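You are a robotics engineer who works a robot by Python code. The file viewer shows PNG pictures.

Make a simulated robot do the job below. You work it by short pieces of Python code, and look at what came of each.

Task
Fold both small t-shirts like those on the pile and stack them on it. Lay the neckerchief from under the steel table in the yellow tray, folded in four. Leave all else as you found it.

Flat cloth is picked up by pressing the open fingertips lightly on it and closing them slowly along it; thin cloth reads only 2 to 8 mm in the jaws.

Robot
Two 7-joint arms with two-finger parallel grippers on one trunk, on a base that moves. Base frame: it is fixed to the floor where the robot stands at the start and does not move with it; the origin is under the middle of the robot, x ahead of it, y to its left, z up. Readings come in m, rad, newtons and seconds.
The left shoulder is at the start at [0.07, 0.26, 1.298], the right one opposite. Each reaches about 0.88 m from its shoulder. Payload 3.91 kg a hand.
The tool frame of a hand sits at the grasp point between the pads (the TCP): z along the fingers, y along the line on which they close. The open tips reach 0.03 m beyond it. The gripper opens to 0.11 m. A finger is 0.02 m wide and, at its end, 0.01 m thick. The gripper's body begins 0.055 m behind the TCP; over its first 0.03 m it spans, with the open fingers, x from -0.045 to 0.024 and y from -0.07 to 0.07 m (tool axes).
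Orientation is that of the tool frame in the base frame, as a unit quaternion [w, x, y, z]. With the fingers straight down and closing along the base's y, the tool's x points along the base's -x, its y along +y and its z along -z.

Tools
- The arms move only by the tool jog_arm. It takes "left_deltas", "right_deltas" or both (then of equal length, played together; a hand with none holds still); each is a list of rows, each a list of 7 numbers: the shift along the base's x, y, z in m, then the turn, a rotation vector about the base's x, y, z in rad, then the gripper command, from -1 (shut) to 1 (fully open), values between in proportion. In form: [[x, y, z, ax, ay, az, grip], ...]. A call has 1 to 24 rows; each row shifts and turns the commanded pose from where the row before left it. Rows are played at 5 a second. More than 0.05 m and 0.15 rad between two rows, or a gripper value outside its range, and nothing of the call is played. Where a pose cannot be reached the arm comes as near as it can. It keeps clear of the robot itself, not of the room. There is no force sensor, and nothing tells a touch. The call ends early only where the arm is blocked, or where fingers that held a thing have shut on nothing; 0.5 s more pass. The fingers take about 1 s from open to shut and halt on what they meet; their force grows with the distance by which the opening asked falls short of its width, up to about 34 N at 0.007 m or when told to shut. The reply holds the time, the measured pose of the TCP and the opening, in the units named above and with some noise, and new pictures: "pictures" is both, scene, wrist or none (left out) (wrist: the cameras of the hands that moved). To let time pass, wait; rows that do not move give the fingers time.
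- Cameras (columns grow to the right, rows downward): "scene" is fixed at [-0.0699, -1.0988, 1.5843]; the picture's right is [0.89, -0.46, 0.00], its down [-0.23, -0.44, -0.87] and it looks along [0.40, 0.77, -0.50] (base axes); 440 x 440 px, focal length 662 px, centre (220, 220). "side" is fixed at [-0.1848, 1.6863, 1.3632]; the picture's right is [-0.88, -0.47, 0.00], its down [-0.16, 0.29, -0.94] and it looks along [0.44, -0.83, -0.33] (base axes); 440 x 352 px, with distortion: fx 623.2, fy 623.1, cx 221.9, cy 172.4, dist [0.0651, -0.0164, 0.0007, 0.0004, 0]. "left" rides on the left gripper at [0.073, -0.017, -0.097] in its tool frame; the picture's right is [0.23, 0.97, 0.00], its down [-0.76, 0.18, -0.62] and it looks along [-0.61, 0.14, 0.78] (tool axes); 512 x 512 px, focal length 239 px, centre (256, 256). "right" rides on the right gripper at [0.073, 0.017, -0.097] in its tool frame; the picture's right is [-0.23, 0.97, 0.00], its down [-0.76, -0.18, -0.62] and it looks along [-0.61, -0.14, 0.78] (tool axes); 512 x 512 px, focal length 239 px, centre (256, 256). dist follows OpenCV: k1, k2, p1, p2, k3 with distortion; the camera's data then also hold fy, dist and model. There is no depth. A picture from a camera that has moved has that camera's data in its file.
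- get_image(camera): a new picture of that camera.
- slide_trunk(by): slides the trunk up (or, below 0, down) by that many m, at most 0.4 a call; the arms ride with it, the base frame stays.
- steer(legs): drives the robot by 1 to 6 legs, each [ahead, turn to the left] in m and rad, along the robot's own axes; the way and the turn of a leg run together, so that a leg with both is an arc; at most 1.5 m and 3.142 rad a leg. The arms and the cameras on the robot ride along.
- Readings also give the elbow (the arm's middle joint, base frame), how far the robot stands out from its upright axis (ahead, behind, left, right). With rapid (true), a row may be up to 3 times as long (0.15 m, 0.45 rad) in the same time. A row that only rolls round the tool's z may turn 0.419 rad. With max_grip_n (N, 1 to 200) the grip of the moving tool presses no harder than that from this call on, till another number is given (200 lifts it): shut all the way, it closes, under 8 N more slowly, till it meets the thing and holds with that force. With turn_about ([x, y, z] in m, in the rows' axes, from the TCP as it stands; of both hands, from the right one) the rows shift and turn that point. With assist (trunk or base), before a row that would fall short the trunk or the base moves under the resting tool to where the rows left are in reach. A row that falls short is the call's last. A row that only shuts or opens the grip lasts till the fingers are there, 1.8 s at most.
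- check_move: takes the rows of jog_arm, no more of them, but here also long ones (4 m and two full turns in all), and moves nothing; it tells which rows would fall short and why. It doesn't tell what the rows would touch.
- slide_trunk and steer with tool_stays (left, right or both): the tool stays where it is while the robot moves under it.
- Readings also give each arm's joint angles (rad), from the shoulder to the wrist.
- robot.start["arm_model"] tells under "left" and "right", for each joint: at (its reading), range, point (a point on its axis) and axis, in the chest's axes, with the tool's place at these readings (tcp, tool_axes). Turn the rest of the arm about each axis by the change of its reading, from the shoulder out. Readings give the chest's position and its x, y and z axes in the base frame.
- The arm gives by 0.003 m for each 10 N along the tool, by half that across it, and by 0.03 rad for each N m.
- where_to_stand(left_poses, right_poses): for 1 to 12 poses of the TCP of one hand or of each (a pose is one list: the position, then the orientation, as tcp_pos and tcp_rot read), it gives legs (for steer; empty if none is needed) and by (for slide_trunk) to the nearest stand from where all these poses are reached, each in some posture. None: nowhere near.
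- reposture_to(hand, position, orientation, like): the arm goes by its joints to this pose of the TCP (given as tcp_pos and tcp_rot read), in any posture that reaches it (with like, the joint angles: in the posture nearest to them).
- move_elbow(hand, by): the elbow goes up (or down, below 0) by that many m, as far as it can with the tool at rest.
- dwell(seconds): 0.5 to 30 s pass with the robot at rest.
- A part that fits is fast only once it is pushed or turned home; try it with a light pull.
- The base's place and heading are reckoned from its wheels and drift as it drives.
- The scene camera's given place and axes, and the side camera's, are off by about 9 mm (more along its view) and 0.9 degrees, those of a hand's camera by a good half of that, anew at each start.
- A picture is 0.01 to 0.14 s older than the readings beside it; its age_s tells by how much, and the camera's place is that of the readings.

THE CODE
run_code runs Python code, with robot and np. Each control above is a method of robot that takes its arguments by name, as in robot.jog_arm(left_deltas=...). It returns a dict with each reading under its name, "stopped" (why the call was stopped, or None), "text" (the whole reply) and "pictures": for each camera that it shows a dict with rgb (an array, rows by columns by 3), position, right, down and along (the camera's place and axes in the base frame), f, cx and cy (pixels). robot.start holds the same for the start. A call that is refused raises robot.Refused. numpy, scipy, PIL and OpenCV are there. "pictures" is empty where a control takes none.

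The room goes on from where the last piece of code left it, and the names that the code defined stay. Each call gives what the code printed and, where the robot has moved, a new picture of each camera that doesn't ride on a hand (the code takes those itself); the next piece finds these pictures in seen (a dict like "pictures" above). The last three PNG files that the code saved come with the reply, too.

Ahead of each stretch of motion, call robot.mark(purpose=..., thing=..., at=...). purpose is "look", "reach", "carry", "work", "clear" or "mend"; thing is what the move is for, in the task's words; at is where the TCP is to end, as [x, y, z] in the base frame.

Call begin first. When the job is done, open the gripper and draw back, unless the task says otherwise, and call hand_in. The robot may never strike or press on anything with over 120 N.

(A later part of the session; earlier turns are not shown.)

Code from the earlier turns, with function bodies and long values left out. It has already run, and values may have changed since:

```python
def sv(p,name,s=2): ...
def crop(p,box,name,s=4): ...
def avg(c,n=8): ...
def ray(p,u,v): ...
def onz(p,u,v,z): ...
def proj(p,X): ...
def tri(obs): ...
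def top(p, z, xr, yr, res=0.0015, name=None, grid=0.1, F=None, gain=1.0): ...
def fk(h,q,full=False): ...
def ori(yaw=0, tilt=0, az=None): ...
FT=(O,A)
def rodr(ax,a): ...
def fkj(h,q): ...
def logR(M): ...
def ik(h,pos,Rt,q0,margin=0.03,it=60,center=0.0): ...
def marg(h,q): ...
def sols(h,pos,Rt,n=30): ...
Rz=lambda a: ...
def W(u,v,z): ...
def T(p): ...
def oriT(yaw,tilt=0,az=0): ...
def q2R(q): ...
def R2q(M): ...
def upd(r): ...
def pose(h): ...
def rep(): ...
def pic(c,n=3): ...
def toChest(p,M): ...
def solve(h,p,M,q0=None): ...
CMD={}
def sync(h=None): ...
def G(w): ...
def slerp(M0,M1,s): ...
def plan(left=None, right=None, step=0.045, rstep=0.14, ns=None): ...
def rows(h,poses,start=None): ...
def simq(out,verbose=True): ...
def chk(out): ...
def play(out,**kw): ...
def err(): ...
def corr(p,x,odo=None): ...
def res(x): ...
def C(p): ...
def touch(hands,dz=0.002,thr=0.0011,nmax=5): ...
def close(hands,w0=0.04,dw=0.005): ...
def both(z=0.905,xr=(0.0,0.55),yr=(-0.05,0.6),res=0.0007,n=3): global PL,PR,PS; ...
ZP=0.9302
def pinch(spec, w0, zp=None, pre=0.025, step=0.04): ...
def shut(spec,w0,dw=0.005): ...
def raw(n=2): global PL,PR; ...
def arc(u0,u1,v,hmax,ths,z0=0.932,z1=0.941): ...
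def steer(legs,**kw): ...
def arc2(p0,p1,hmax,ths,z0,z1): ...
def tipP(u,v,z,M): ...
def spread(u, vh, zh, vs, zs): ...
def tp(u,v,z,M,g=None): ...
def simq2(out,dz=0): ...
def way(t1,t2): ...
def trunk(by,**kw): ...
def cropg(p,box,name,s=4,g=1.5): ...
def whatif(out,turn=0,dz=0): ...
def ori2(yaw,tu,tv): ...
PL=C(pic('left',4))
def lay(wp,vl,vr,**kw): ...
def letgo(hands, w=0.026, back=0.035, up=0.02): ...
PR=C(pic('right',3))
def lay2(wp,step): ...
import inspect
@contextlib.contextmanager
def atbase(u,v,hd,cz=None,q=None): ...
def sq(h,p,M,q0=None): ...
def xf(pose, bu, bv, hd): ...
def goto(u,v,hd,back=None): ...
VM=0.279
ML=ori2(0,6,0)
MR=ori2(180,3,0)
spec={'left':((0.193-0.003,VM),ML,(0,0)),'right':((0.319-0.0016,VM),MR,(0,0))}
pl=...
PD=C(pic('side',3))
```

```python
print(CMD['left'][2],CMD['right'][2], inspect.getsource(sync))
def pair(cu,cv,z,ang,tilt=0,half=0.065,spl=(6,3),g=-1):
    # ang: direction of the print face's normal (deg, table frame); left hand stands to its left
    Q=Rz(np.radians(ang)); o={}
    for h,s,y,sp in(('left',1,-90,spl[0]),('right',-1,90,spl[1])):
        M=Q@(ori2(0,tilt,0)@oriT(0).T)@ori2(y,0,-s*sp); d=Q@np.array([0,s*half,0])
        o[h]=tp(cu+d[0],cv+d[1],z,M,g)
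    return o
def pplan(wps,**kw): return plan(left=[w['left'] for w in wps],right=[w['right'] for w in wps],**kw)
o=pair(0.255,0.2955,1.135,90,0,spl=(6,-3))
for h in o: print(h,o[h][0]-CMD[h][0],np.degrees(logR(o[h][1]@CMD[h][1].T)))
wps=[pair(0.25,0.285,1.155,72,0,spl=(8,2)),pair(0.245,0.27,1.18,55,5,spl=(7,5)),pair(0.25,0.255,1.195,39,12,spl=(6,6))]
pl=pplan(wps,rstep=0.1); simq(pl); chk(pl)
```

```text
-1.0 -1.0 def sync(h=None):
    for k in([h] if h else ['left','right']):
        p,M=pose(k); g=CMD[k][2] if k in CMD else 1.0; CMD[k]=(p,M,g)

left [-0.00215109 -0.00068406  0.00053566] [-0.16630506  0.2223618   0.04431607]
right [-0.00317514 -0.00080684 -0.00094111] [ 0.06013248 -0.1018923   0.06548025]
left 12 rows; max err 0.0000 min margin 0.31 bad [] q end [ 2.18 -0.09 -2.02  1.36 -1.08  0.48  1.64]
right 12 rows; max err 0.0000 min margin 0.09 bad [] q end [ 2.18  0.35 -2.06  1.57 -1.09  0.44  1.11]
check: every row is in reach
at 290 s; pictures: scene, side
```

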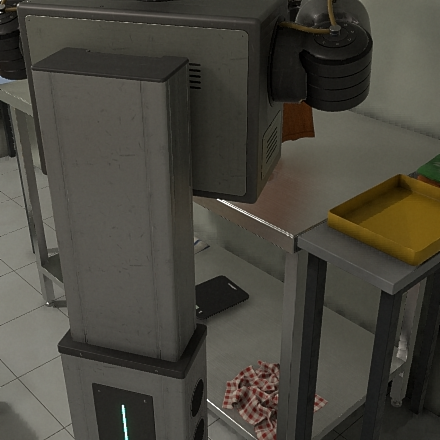

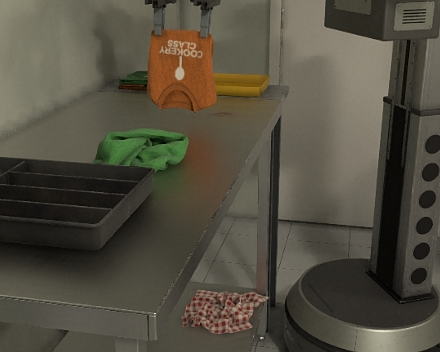

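```python
robot.mark(purpose='carry',thing='orange t-shirt',at=list(W(0.39,-0.113,0.98)))
ok=play(pl)
if ok:
    steer([[0,-0.68]])
    both(0.935,(0.0,0.68),(-0.35,0.25),0.0009); raw()
```

```text
t 295.8 base T [-0.307  0.027] hd -0.111 chest z 1.3104
left [ 0.2663 -0.062   1.2233] w 0.0048 q [ 2.17 -0.1  -2.02  1.35 -1.1   0.48  1.63] elb [0.1  0.18 1.51]
right [ 0.2705 -0.199   1.2245] w 0.005 q [ 2.1   0.38 -1.92  1.54 -1.23  0.38  1.04] elb [ 0.03 -0.39  1.48]
at 297 s; pictures: scene, side, r.png, s.png, lr.png
```

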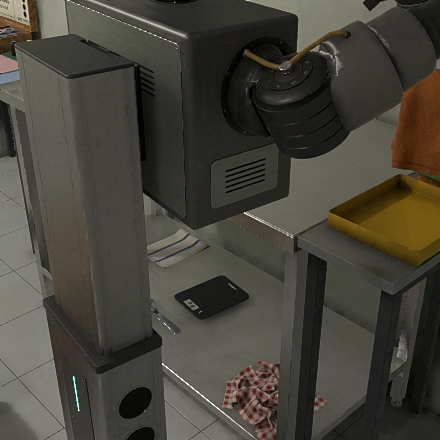

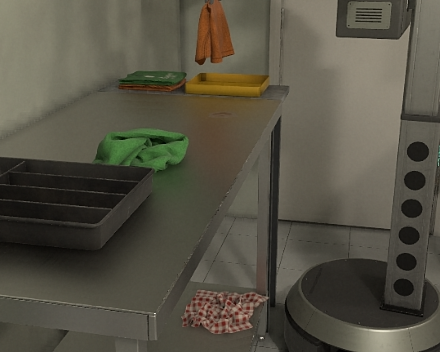

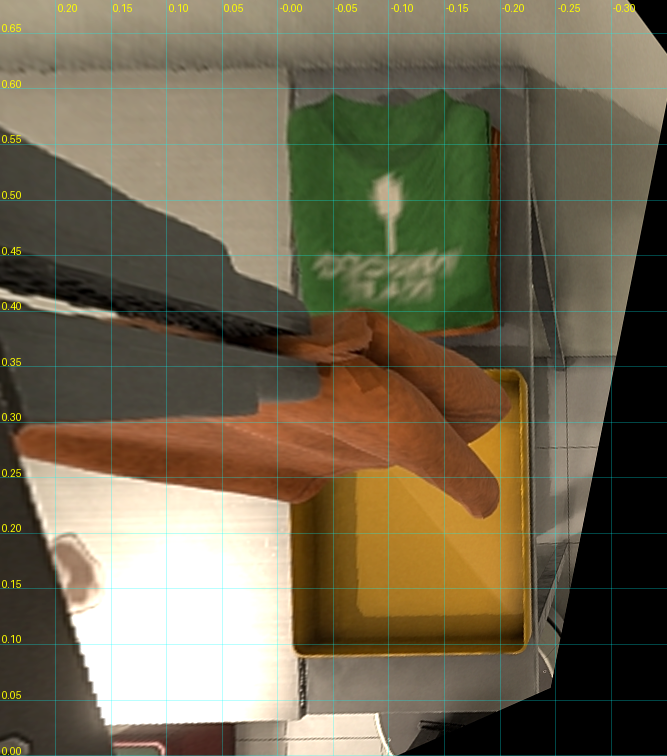

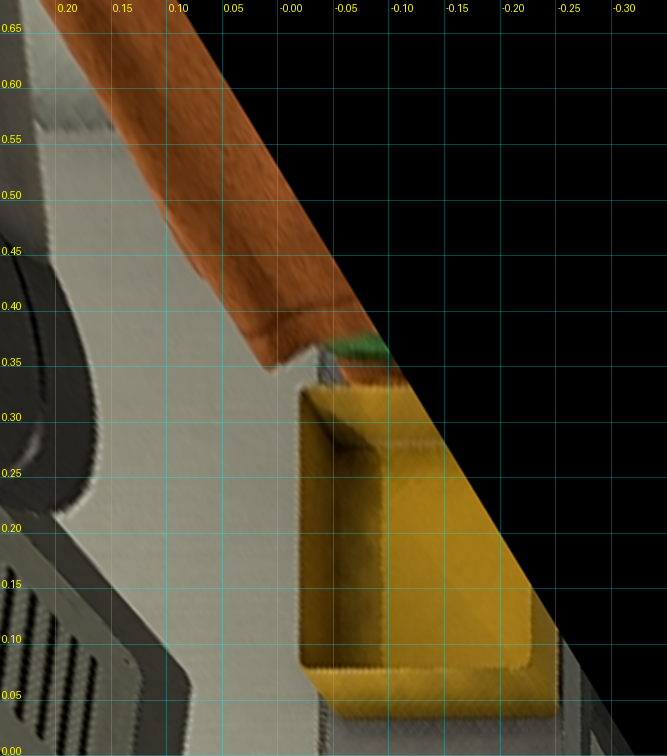

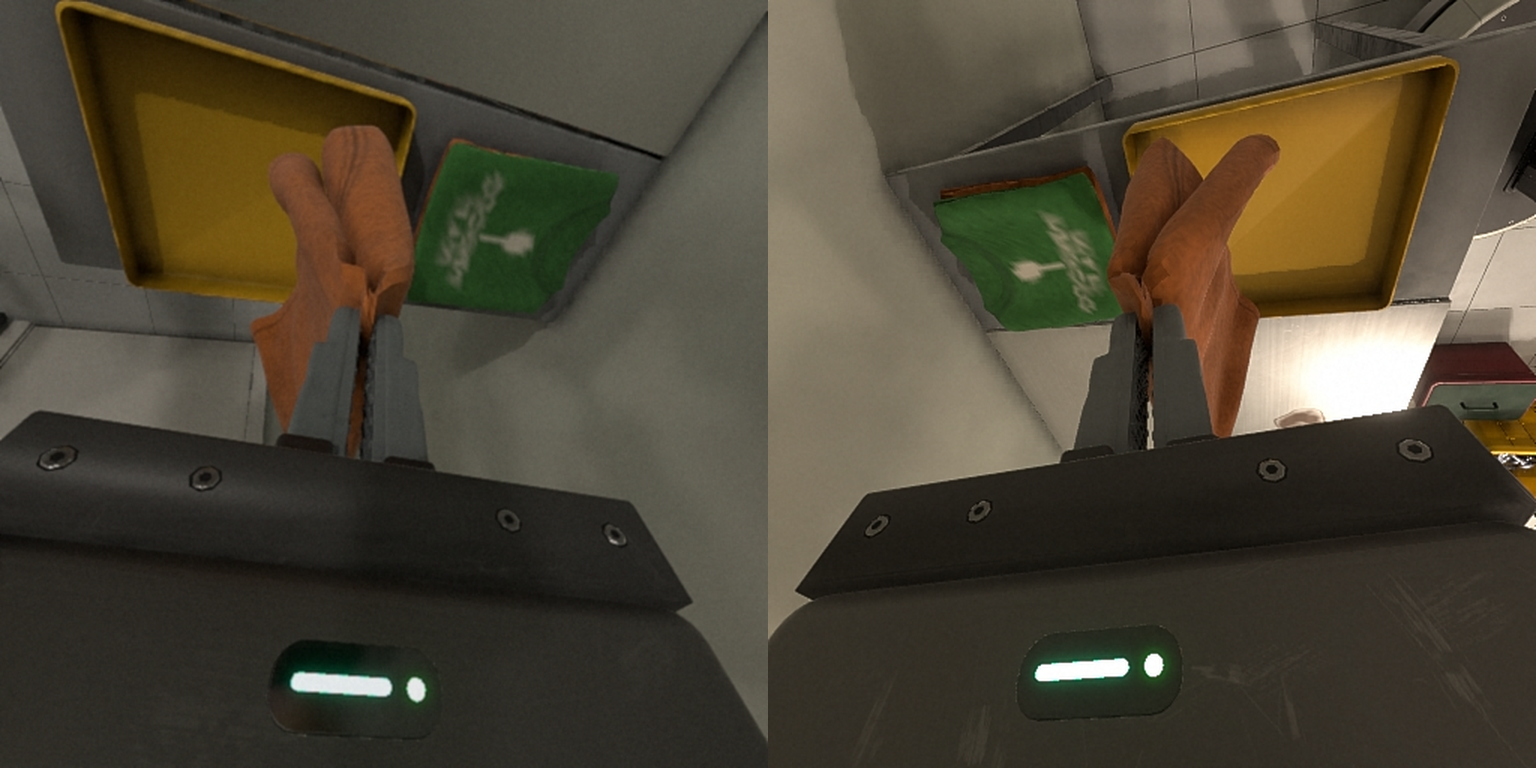

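```python
top(PL,0.935,(0.3,0.68),(-0.28,0.05),res=0.0006,F=FT,grid=0.05,name='l.png',gain=1.4)
top(PR,0.935,(0.3,0.68),(-0.28,0.05),res=0.0006,F=FT,grid=0.05,name='r.png',gain=1.2)
PD=C(pic('side',3)); crop(PD,(110,0,280,110),'d.png',6)
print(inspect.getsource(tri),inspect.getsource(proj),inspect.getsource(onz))
```

```text
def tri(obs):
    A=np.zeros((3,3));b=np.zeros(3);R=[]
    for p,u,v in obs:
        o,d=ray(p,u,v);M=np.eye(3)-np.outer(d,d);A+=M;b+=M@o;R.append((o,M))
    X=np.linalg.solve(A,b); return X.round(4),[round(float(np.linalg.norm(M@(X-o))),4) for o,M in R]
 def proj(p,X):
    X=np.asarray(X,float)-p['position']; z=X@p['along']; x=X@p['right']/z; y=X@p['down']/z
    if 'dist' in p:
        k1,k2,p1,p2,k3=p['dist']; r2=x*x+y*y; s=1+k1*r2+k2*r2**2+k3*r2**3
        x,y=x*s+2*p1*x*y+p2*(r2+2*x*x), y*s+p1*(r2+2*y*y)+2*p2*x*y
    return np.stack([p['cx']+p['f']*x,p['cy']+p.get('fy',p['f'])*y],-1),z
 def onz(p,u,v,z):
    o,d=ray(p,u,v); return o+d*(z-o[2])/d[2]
at 297 s; pictures: l.png, r.png, d.png
```

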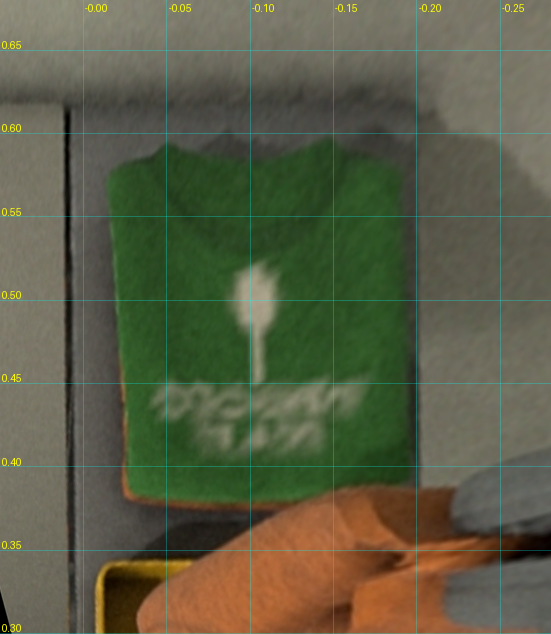

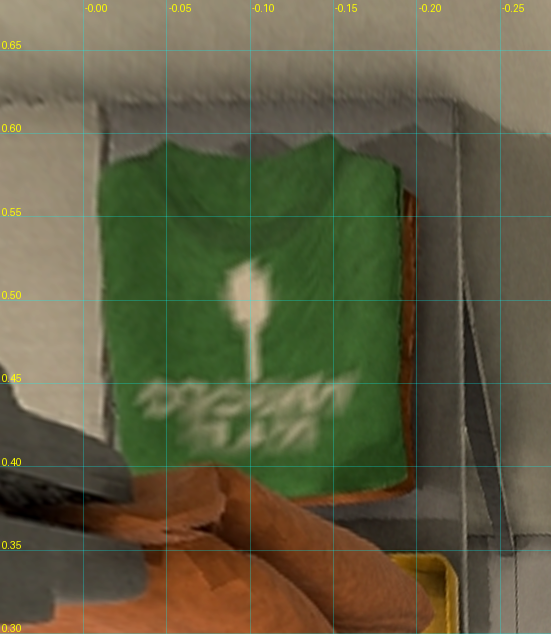

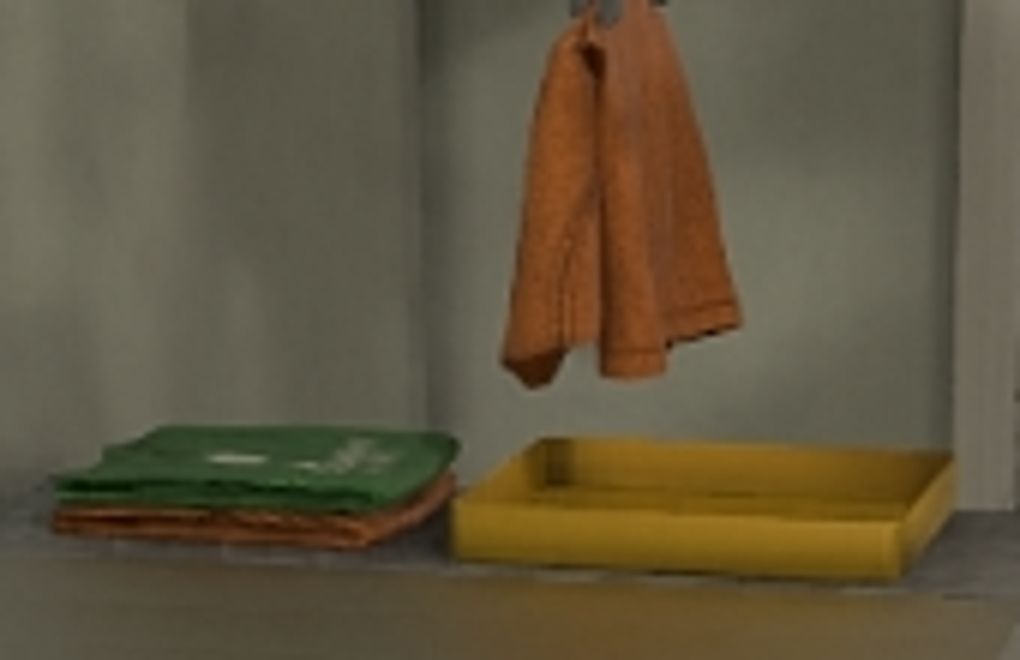

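```python
def onv(p,px,py,v):
    o,d=ray(p,px,py); a=T(o); b=T(o+d)-a; return (a+b*(v-a[1])/b[1]).round(3)
print('hem L',onv(PD,110+635/6,378/6,-0.045),'hem R',onv(PD,110+740/6,325/6,-0.21),'neck',onv(PD,110+535/6,388/6,-0.08))
print('pile near-left top',onv(PD,110+385/6,490/6,-0.025),'far-left top',onv(PD,110+55/6,480/6,-0.02))
def pv(u): return -0.108+(u-0.385)*0.04
wA=[pair(0.43,-0.118,1.20,2,40,spl=(6,6)),pair(0.585,pv(0.585),1.185,2,68,spl=(6,6))]
wB=[pair(u,pv(u),z,2,t,spl=(6,6)) for u,z,t in((0.585,1.145,68),(0.555,1.125,66),(0.505,1.085,62),(0.455,1.035,56),(0.418,0.992,50),(0.393,0.954,45))]
plA=pplan(wA,step=0.03,rstep=0.1); full=pplan(wA+wB,step=0.05,rstep=0.14); print(simq(full)); chk(full)
```

```text
hem L [ 0.236 -0.045  1.003] hem R [ 0.211 -0.21   1.008] neck [ 0.303 -0.08   0.989]
pile near-left top [ 0.377 -0.025  0.938] far-left top [ 0.574 -0.02   0.936]
left 17 rows; max err 0.0000 min margin 0.30 bad [] q end [ 1.01  0.09 -1.12  1.29 -0.75 -1.22  0.36]
right 17 rows; max err 0.0000 min margin 0.38 bad [] q end [ 1.07  0.43 -1.21  1.43 -0.73 -0.77  0.18]
True
check: every row is in reach
at 297 s; pictures: scene, side
```

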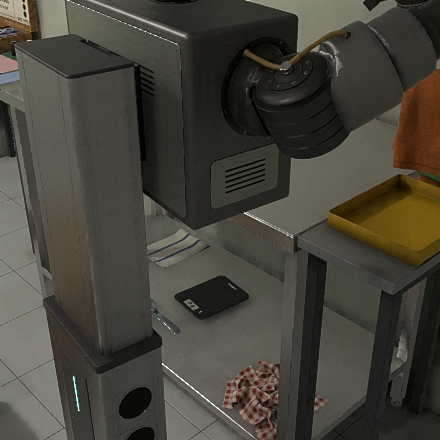

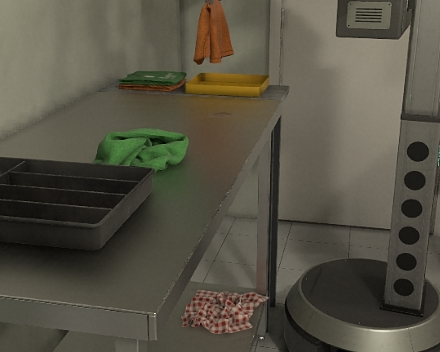

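```python
wA=[pair(0.43,-0.118,1.195,2,40,spl=(6,6)),pair(0.55,-0.103,1.175,2,62,spl=(6,6)),pair(0.587,pv(0.585),1.155,2,68,spl=(6,6))]
plA=pplan(wA,step=[0.035,0.03,0.015],rstep=0.1); assert simq(plA); play(plA); rep()
PD=C(pic('side',3)); crop(PD,(80,0,250,110),'d.png',6); raw()
```

```text
left 12 rows; max err 0.0000 min margin 0.30 bad [] q end [ 1.46 -0.04 -1.46  0.68 -0.36 -0.75  0.19]
right 12 rows; max err 0.0000 min margin 0.37 bad [] q end [ 1.44  0.14 -1.4   0.72 -0.34 -0.35 -0.03]
t 299.6 base T [-0.307  0.027] hd -0.111 chest z 1.3107
left [ 0.5577 -0.0325  1.1664] w 0.0045 q [ 1.66 -0.15 -2.11  0.61 -0.56 -0.44  0.91] elb [0.15 0.15 1.33]
right [ 0.5618 -0.1688  1.1658] w 0.0048 q [ 1.64  0.1  -2.06  0.75 -0.24 -0.21  0.58] elb [ 0.11 -0.29  1.32]
at 300 s; pictures: scene, side, d.png, lr.png
```

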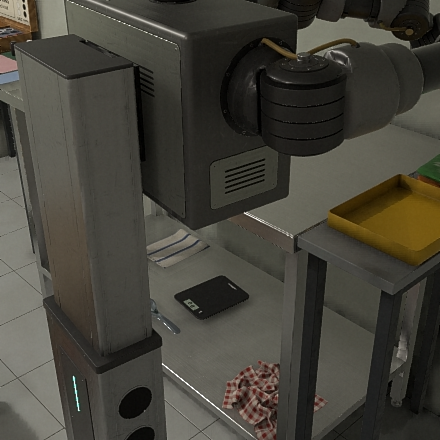

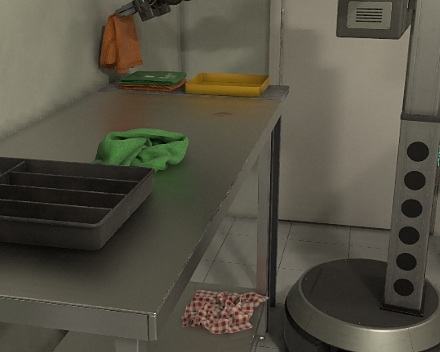

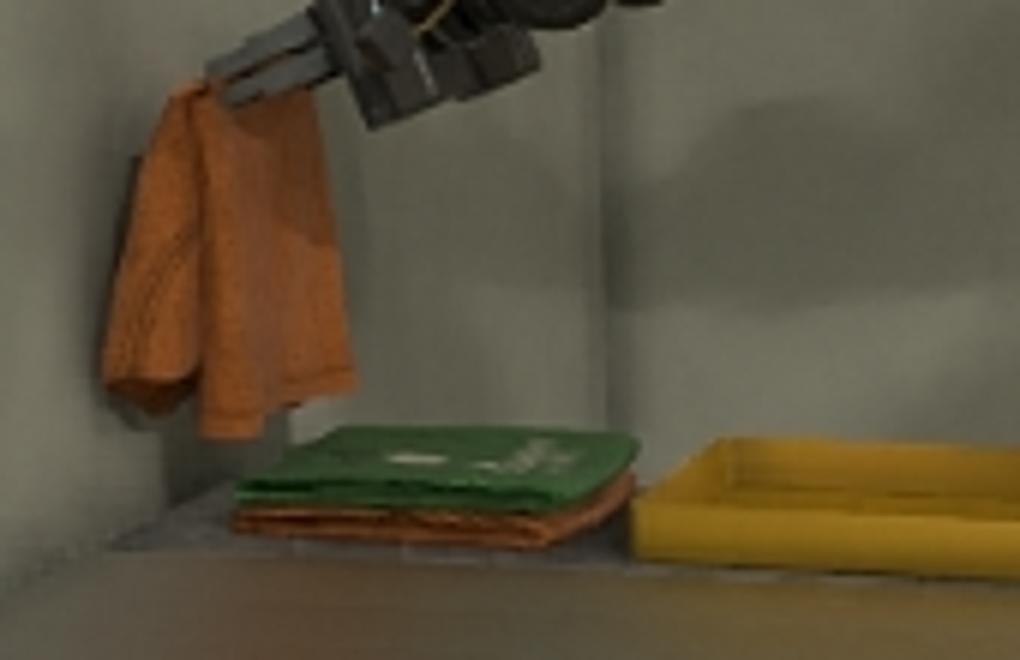

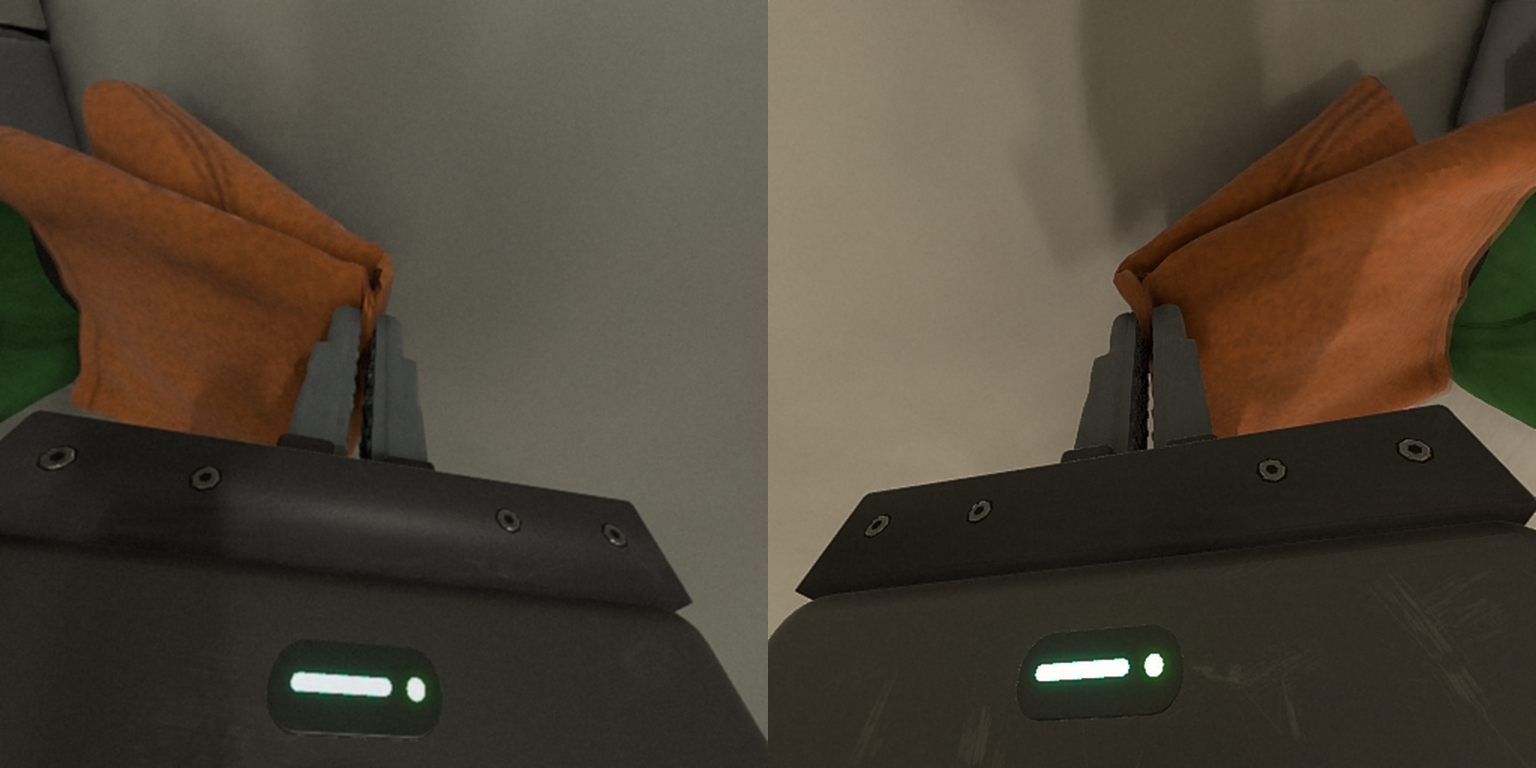

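```python
wB=[pair(u,pv(u),z,2,t,spl=(6,6)) for u,z,t in((0.583,1.128,68),(0.555,1.113,66),(0.505,1.078,62),(0.462,1.038,57))]
pl=pplan(wB,step=[0.014,0.016,0.02,0.02]); assert simq(pl); play(pl); rep()
PD=C(pic('side',3)); crop(PD,(80,0,250,110),'d.png',6); raw()
```

```text
left 10 rows; max err 0.0000 min margin 0.32 bad [] q end [ 1.19  0.11 -1.27  1.24 -0.53 -1.15  0.26]
right 10 rows; max err 0.0000 min margin 0.54 bad [] q end [ 1.18  0.4  -1.24  1.34 -0.51 -0.72  0.04]
t 305.0 base T [-0.307  0.027] hd -0.111 chest z 1.3104
left [ 0.4356 -0.0374  1.0549] w 0.0045 q [ 1.61 -0.02 -2.02  1.18 -0.81 -0.74  1.22] elb [0.16 0.2  1.31]
right [ 0.4389 -0.1736  1.0552] w 0.0048 q [ 1.63  0.32 -2.09  1.36 -0.33 -0.54  0.7 ] elb [ 0.08 -0.38  1.32]
at 305 s; pictures: scene, side, d.png, lr.png
```

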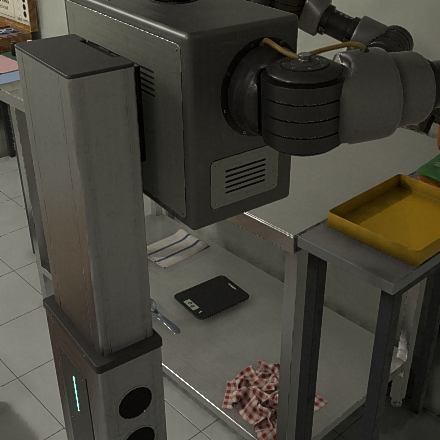

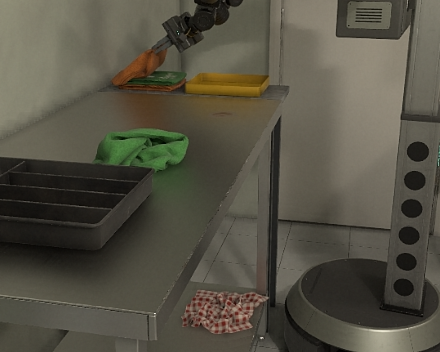

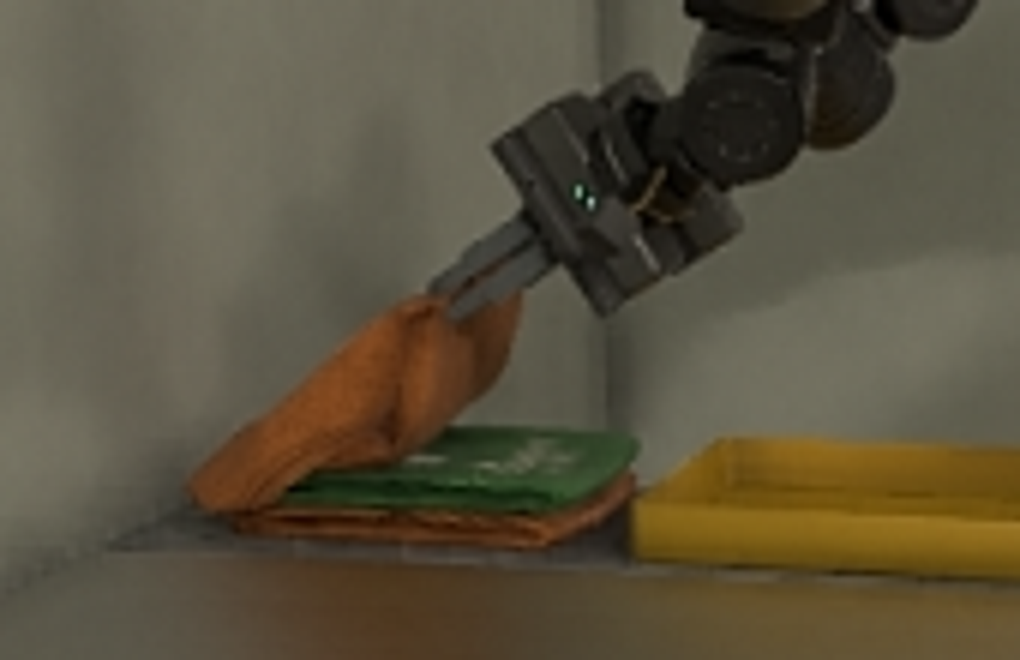

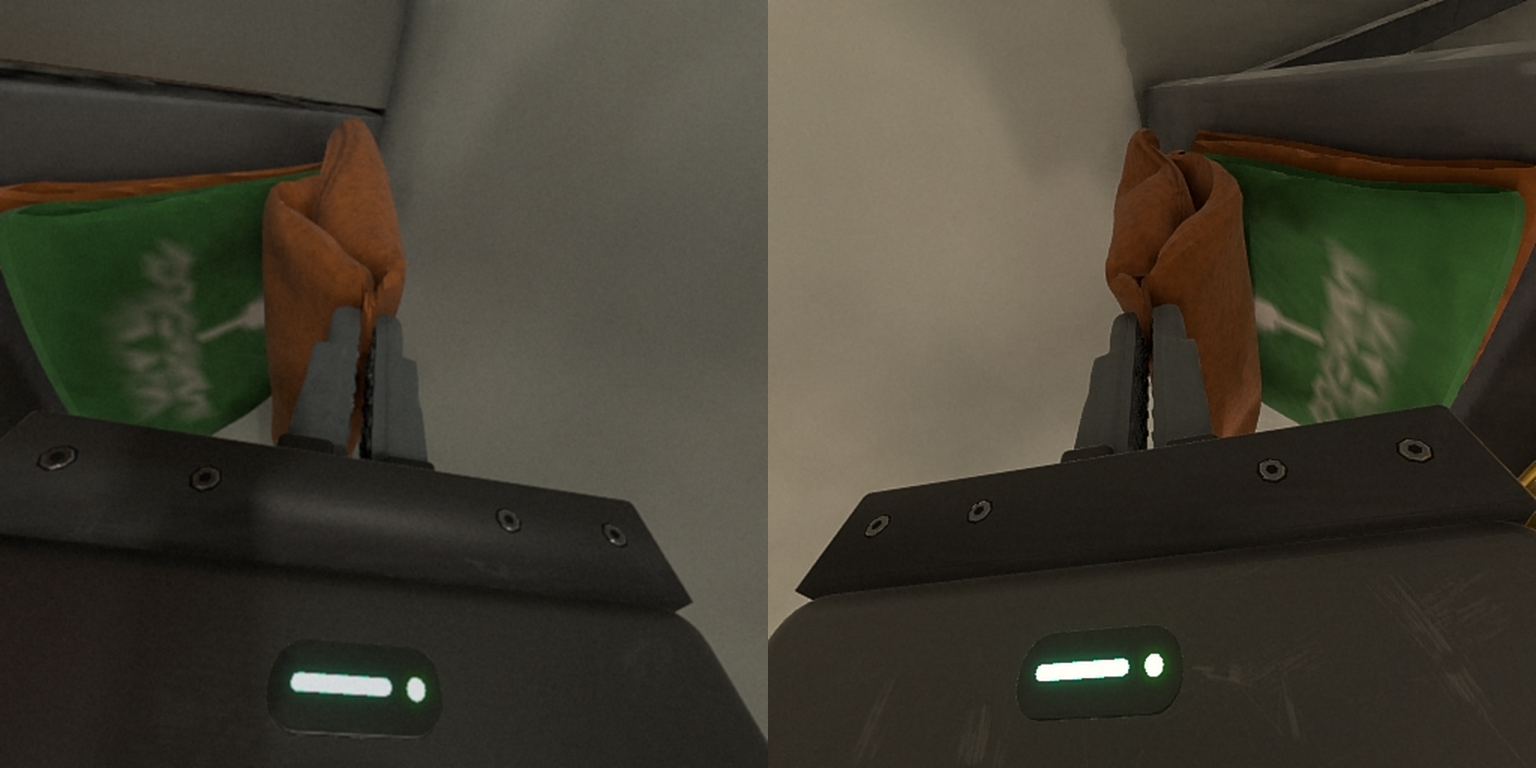

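```python
wB=[pair(u,pv(u),z,2,t,spl=(6,6)) for u,z,t in((0.418,0.996,50),(0.392,0.957,45))]
pl=pplan(wB,step=[0.018,0.014]); assert simq(pl); play(pl); err()
PD=C(pic('side',3)); crop(PD,(80,0,250,110),'d.png',6); raw()
```

```text
left 8 rows; max err 0.0000 min margin 0.45 bad [] q end [ 1.09  0.09 -1.22  1.28 -0.87 -1.16  0.57]
right 8 rows; max err 0.0000 min margin 0.74 bad [] q end [ 1.15  0.44 -1.34  1.44 -0.71 -0.73  0.29]
left meas [ 0.3682 -0.0401  0.9785] d [-0.0004  0.0002  0.0004] rot [-0.001  0.001 -0.   ] w 0.0045
right meas [ 0.3728 -0.1771  0.9782] d [-0.0005 -0.0005  0.0001] rot [-0.002 -0.002 -0.001] w 0.0045
at 308 s; pictures: scene, side, d.png, lr.png
```

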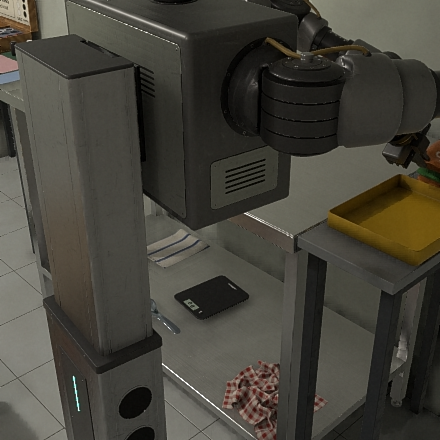

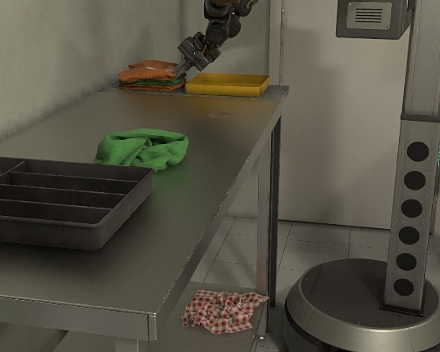

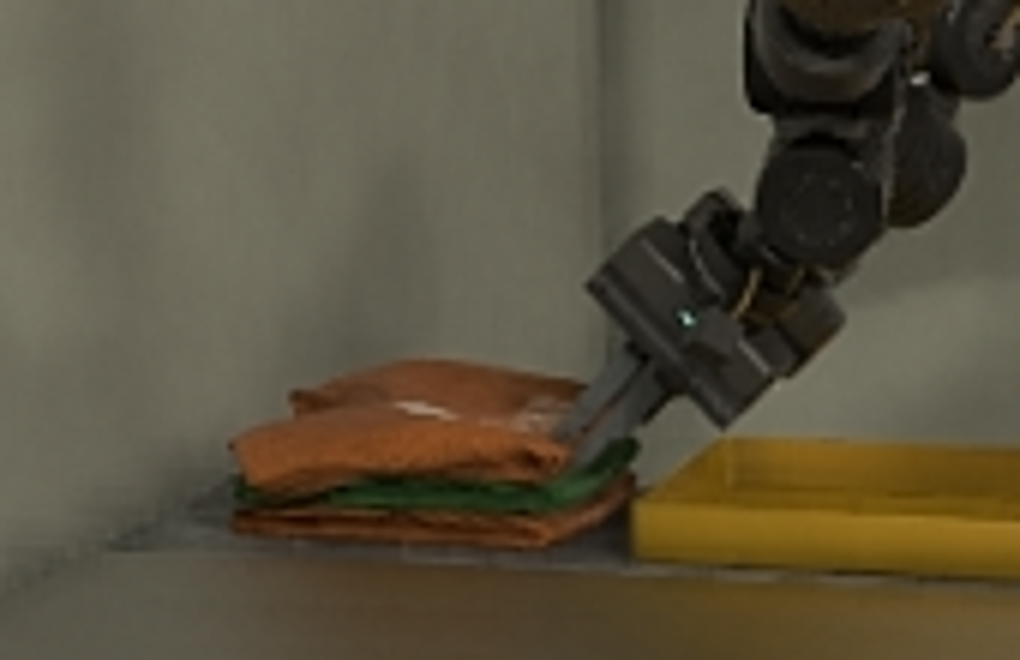

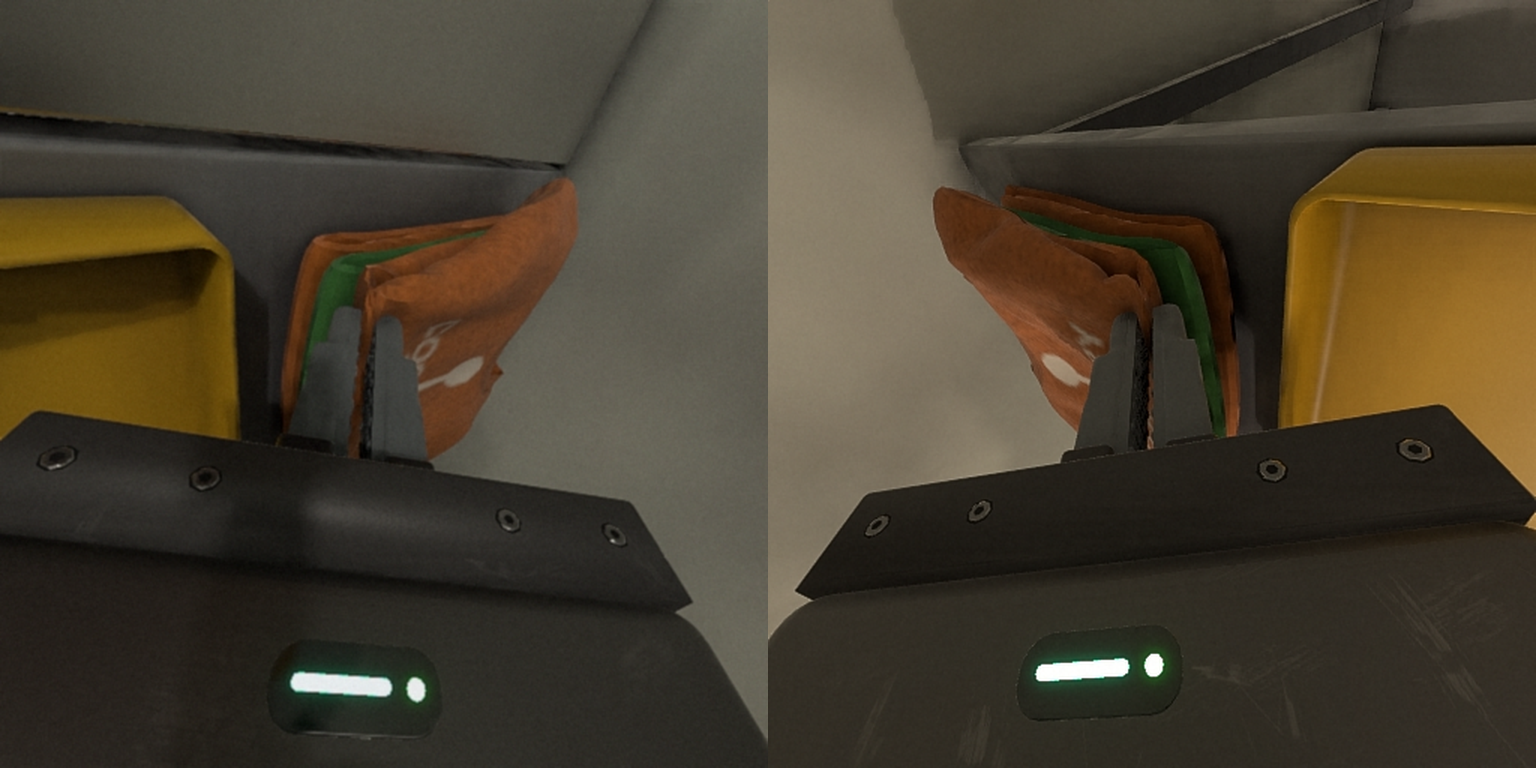

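```python
robot.mark(purpose='clear',thing='orange t-shirt',at=list(W(0.29,-0.2,1.14)))
kw={}
for h,v,y in(('left',0.03,-90),('right',-0.21,90)):
    p,M,g=CMD[h]; yy=M[:,1]*np.sign(M[2,1]); p1=p+yy*0.0075
    kw[h]=[(p1,None,G(0.027)),None,(p1-M[:,2]*0.035+[0,0,0.008],None,None),(W(0.30,v,1.14),ori2(y,15,0),G(0.04))]
pl=plan(**kw,ns=[3,1,3,0]); assert simq(pl); play(pl); rep()
both(0.96,(0.3,0.68),(-0.28,0.05),0.0006); PD=C(pic('side',3)); crop(PD,(80,20,250,110),'d.png',6);  top(PL,0.96,(0.3,0.68),(-0.28,0.05),res=0.0006,F=FT,grid=0.05,name='l.png',gain=1.4);top(PR,0.96,(0.3,0.68),(-0.28,0.05),res=0.0006,F=FT,grid=0.05,name='r.png',gain=1.2)
```

```text
left 11 rows; max err 0.0000 min margin 0.23 bad [] q end [ 2.03  0.07 -2.08  1.5  -1.12  0.23  1.54]
right 11 rows; max err 0.0000 min margin 0.35 bad [] q end [ 2.    0.31 -2.06  1.51 -1.12  0.19  1.1 ]
t 311.1 base T [-0.307  0.027] hd -0.111 chest z 1.3101
left [0.2997 0.031  1.14  ] w 0.0395 q [ 1.95  0.11 -1.92  1.48 -1.27  0.14  1.48] elb [0.15 0.25 1.44]
right [ 0.2995 -0.2089  1.1406] w 0.0395 q [ 1.96  0.32 -1.98  1.5  -1.18  0.16  1.08] elb [ 0.06 -0.37  1.44]
at 311 s; pictures: scene, side, d.png, l.png, r.png
```

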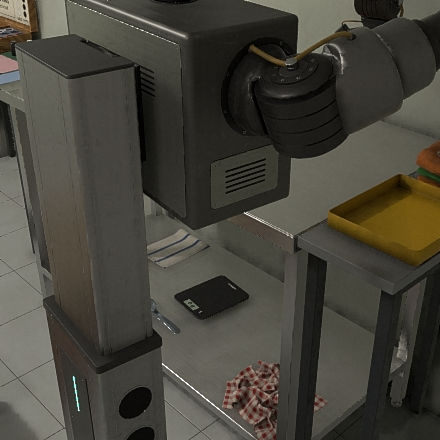

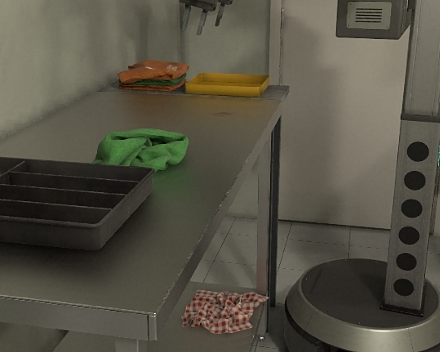

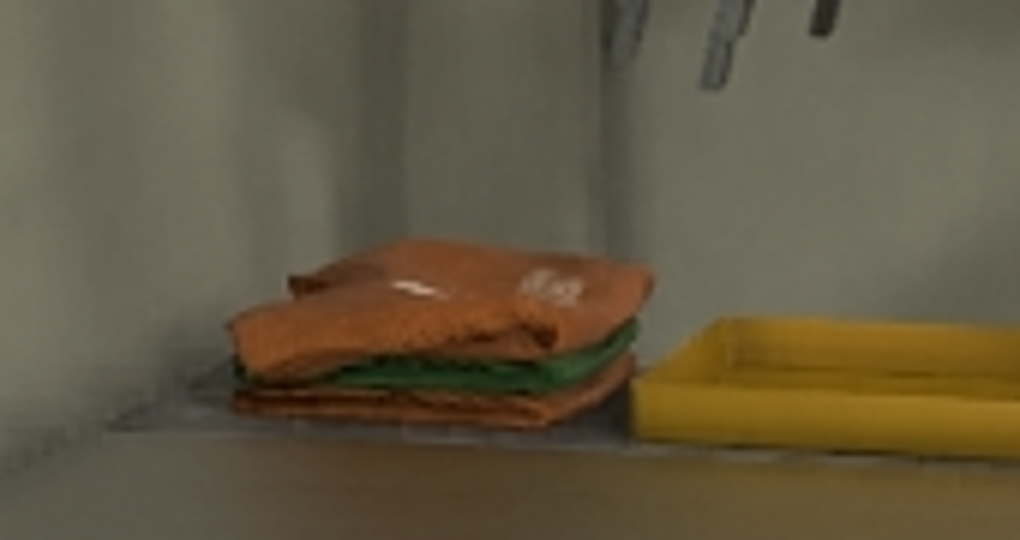

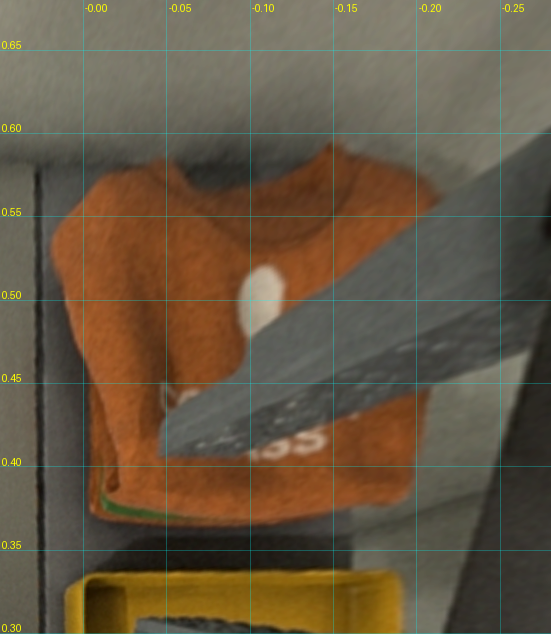

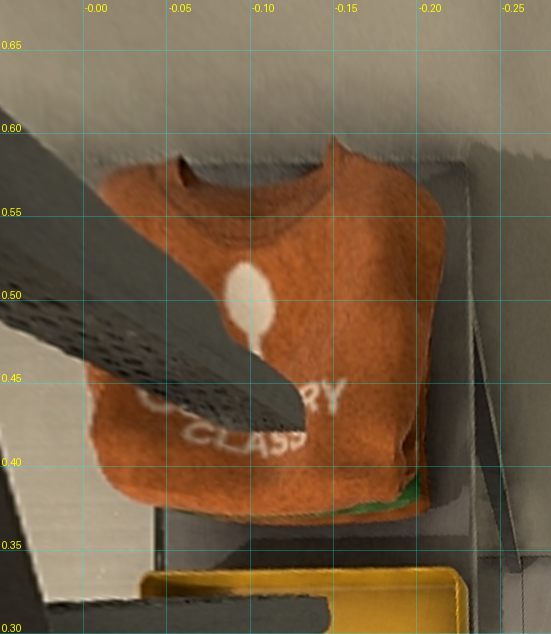

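```python
PL=C(pic('left',6));PR=C(pic('right',6));PD=C(pic('side',8))
raw(); crop(PD,(105,45,205,105),'d.png',11)
print(T(PL['position']),T(PR['position']),T(PD['position']))
```

```text
[0.26366659 0.10521246 1.22921787] [ 0.25714322 -0.27825554  1.22880389] [-0.25351591  1.98868167  1.359436  ]
at 311 s; pictures: lr.png, d.png
```

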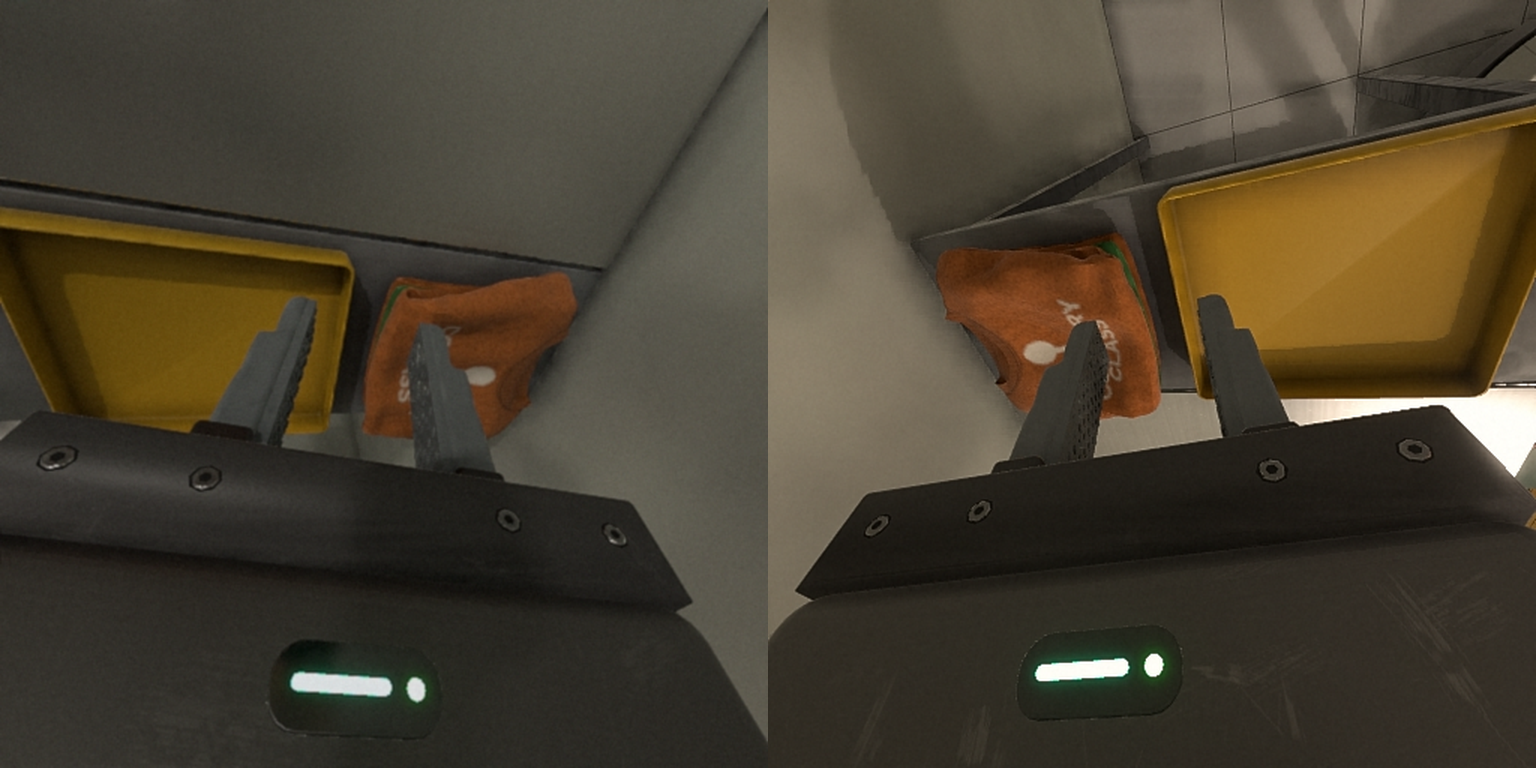

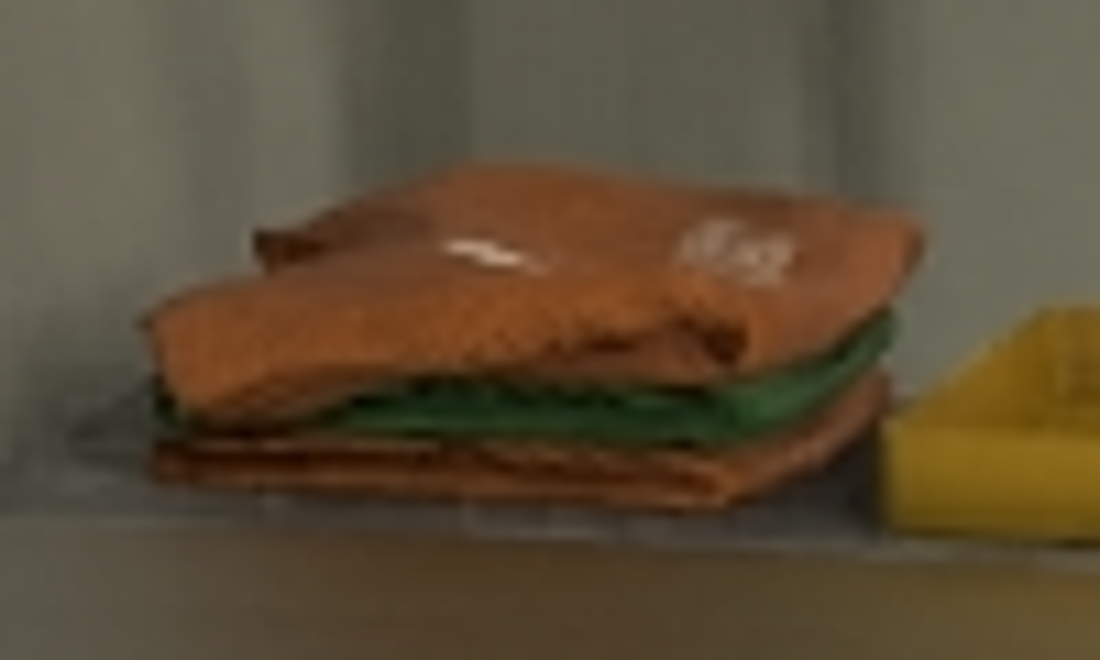

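```python
def tT(obs):
    X,e=tri(obs); return T(X).round(3),e
print('left bulge low',tT([(PL,558/1.5,273/1.5),(PD,105+205/11,45+422/11)]))
print('left shoulder',tT([(PL,577/1.5,312/1.5),(PD,105+150/11,45+325/11)]))
print('spoon',tT([(PL,480/1.5,377/1.5),(PR,(1040-768)/1.5,352/1.5)]))
print('right neck',tT([(PL,529/1.5,406/1.5),(PR,(945-768)/1.5,318/1.5)]))
for z in(0.94,0.96,0.98):
    print(z,'L',T(onz(PL,558/1.5,273/1.5,z)).round(3),'R',T(onz(PR,(950-768)/1.5,249/1.5,z)).round(3),'Rfar from left cam',T(onz(PL,495/1.5,431/1.5,z)).round(3),'Lfar from right cam',T(onz(PR,(1022-768)/1.5,415/1.5,z)).round(3))
```

```text
left bulge low (array([0.549, 0.011, 0.934]), [0.0039, 0.0039])
left shoulder (array([ 0.577, -0.019,  0.957]), [0.0033, 0.0033])
spoon (array([ 0.496, -0.104,  0.964]), [0.0, 0.0])
right neck (array([ 0.594, -0.152,  0.962]), [0.0012, 0.0012])
0.94 L [0.548 0.012 0.94 ] R [ 0.562 -0.213  0.94 ] Rfar from left cam [ 0.587 -0.221  0.94 ] Lfar from right cam [0.6   0.016 0.94 ]
0.96 L [0.529 0.019 0.96 ] R [ 0.541 -0.218  0.96 ] Rfar from left cam [ 0.565 -0.199  0.96 ] Lfar from right cam [ 0.576 -0.004  0.96 ]
0.98 L [0.509 0.025 0.98 ] R [ 0.52  -0.222  0.98 ] Rfar from left cam [ 0.543 -0.176  0.98 ] Lfar from right cam [ 0.552 -0.025  0.98 ]
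at 311 s; pictures: none, as the robot has not moved
```

```python
for px,py,v in((330,268,-0.03),(260,283,-0.03),(480,163,-0.18),(420,175,-0.18),(180,370,0.0)):
    print(px,py,onv(PD,105+px/11,45+py/11,v))
def pair2(cu,cv,z,ang,tilt,half=0.09,g=-1,dz=0):
    # closing along the line between the hands, cameras on top
    Q=Rz(np.radians(ang)); o={}
    for h,s,y in(('left',1,-180),('right',-1,180)):
        M=Q@ori2(y,tilt,0); d=Q@np.array([0,s*half,0]); o[h]=tp(cu+d[0],cv+d[1],z+s*dz,M,g)
    return o
mid={'left':tp(0.40,0.0,1.06,ori2(-135,35,0),G(0.055)),'right':tp(0.40,-0.2,1.06,ori2(135,35,0),G(0.055))}
for t in (45,50,55):
    w=[mid,pair2(0.525,-0.106,1.0,0,t,0.086,G(0.055)),pair2(0.54,-0.106,0.96,0,t,0.086,G(0.055)),pair2(0.45,-0.106,1.17,0,60,0.095),pair2(0.42,-0.106,1.40,0,75,0.10)]
    pl=pplan(w); simq(pl); chk(pl)
```

```text
330 268 [ 0.518 -0.03   0.973]
260 283 [ 0.542 -0.03   0.967]
480 163 [ 0.521 -0.18   0.981]
420 175 [ 0.542 -0.18   0.977]
180 370 [0.558 0.    0.945]
left 25 rows; max err 0.0014 min margin 0.12 bad [] q end [ 1.35 -0.01 -0.64  1.58 -0.56 -1.71 -1.92]
right 25 rows; max err 0.0002 min margin 0.23 bad [] q end [ 1.97  0.49 -1.51  1.64 -1.03 -0.73 -0.74]
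check: every row is in reach
left 26 rows; max err 0.0000 min margin 0.22 bad [] q end [ 1.35 -0.01 -0.63  1.58 -0.57 -1.71 -1.91]
right 26 rows; max err 0.0000 min margin 0.36 bad [] q end [ 1.98  0.49 -1.52  1.64 -1.03 -0.73 -0.73]
check: every row is in reach
left 27 rows; max err 0.0000 min margin 0.27 bad [] q end [ 1.35 -0.01 -0.63  1.58 -0.57 -1.71 -1.91]
right 27 rows; max err 0.0000 min margin 0.36 bad [] q end [ 1.98  0.49 -1.52  1.64 -1.03 -0.73 -0.74]
check: every row is in reach
at 311 s; pictures: scene, side
```

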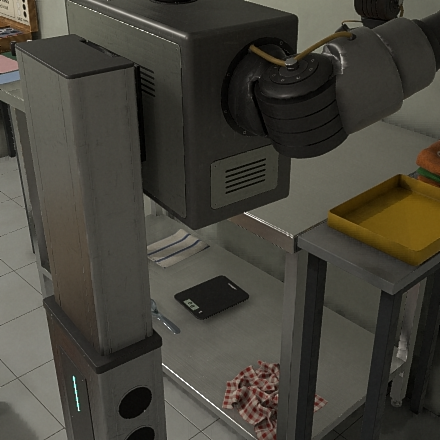

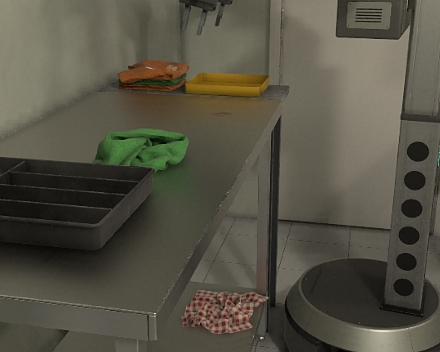

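```python
robot.mark(purpose='mend',thing='orange t-shirt',at=list(W(0.52,-0.195,0.98)))
w=[mid,pair2(0.525,-0.104,1.0,0,50,0.090,G(0.055))]
pl=pplan(w); assert simq(pl); play(pl); rep()
PD=C(pic('side',3)); crop(PD,(80,0,250,110),'d.png',6); raw()
```

```text
left 13 rows; max err 0.0000 min margin 0.33 bad [] q end [ 1.36 -0.06 -1.54  0.65 -0.66 -0.71 -1.11]
right 13 rows; max err 0.0000 min margin 0.36 bad [] q end [ 1.37  0.17 -1.58  0.79 -0.56 -0.45 -1.32]
t 315.0 base T [-0.307  0.027] hd -0.111 chest z 1.3106
left [ 0.5025 -0.0138  1.0188] w 0.0546 q [ 1.54 -0.2  -2.26  0.61 -0.71 -0.26 -0.45] elb [0.14 0.14 1.28]
right [ 0.5011 -0.194   1.0202] w 0.0557 q [ 1.56  0.09 -2.19  0.83 -0.46 -0.23 -0.78] elb [ 0.11 -0.29  1.29]
at 315 s; pictures: scene, side, d.png, lr.png
```

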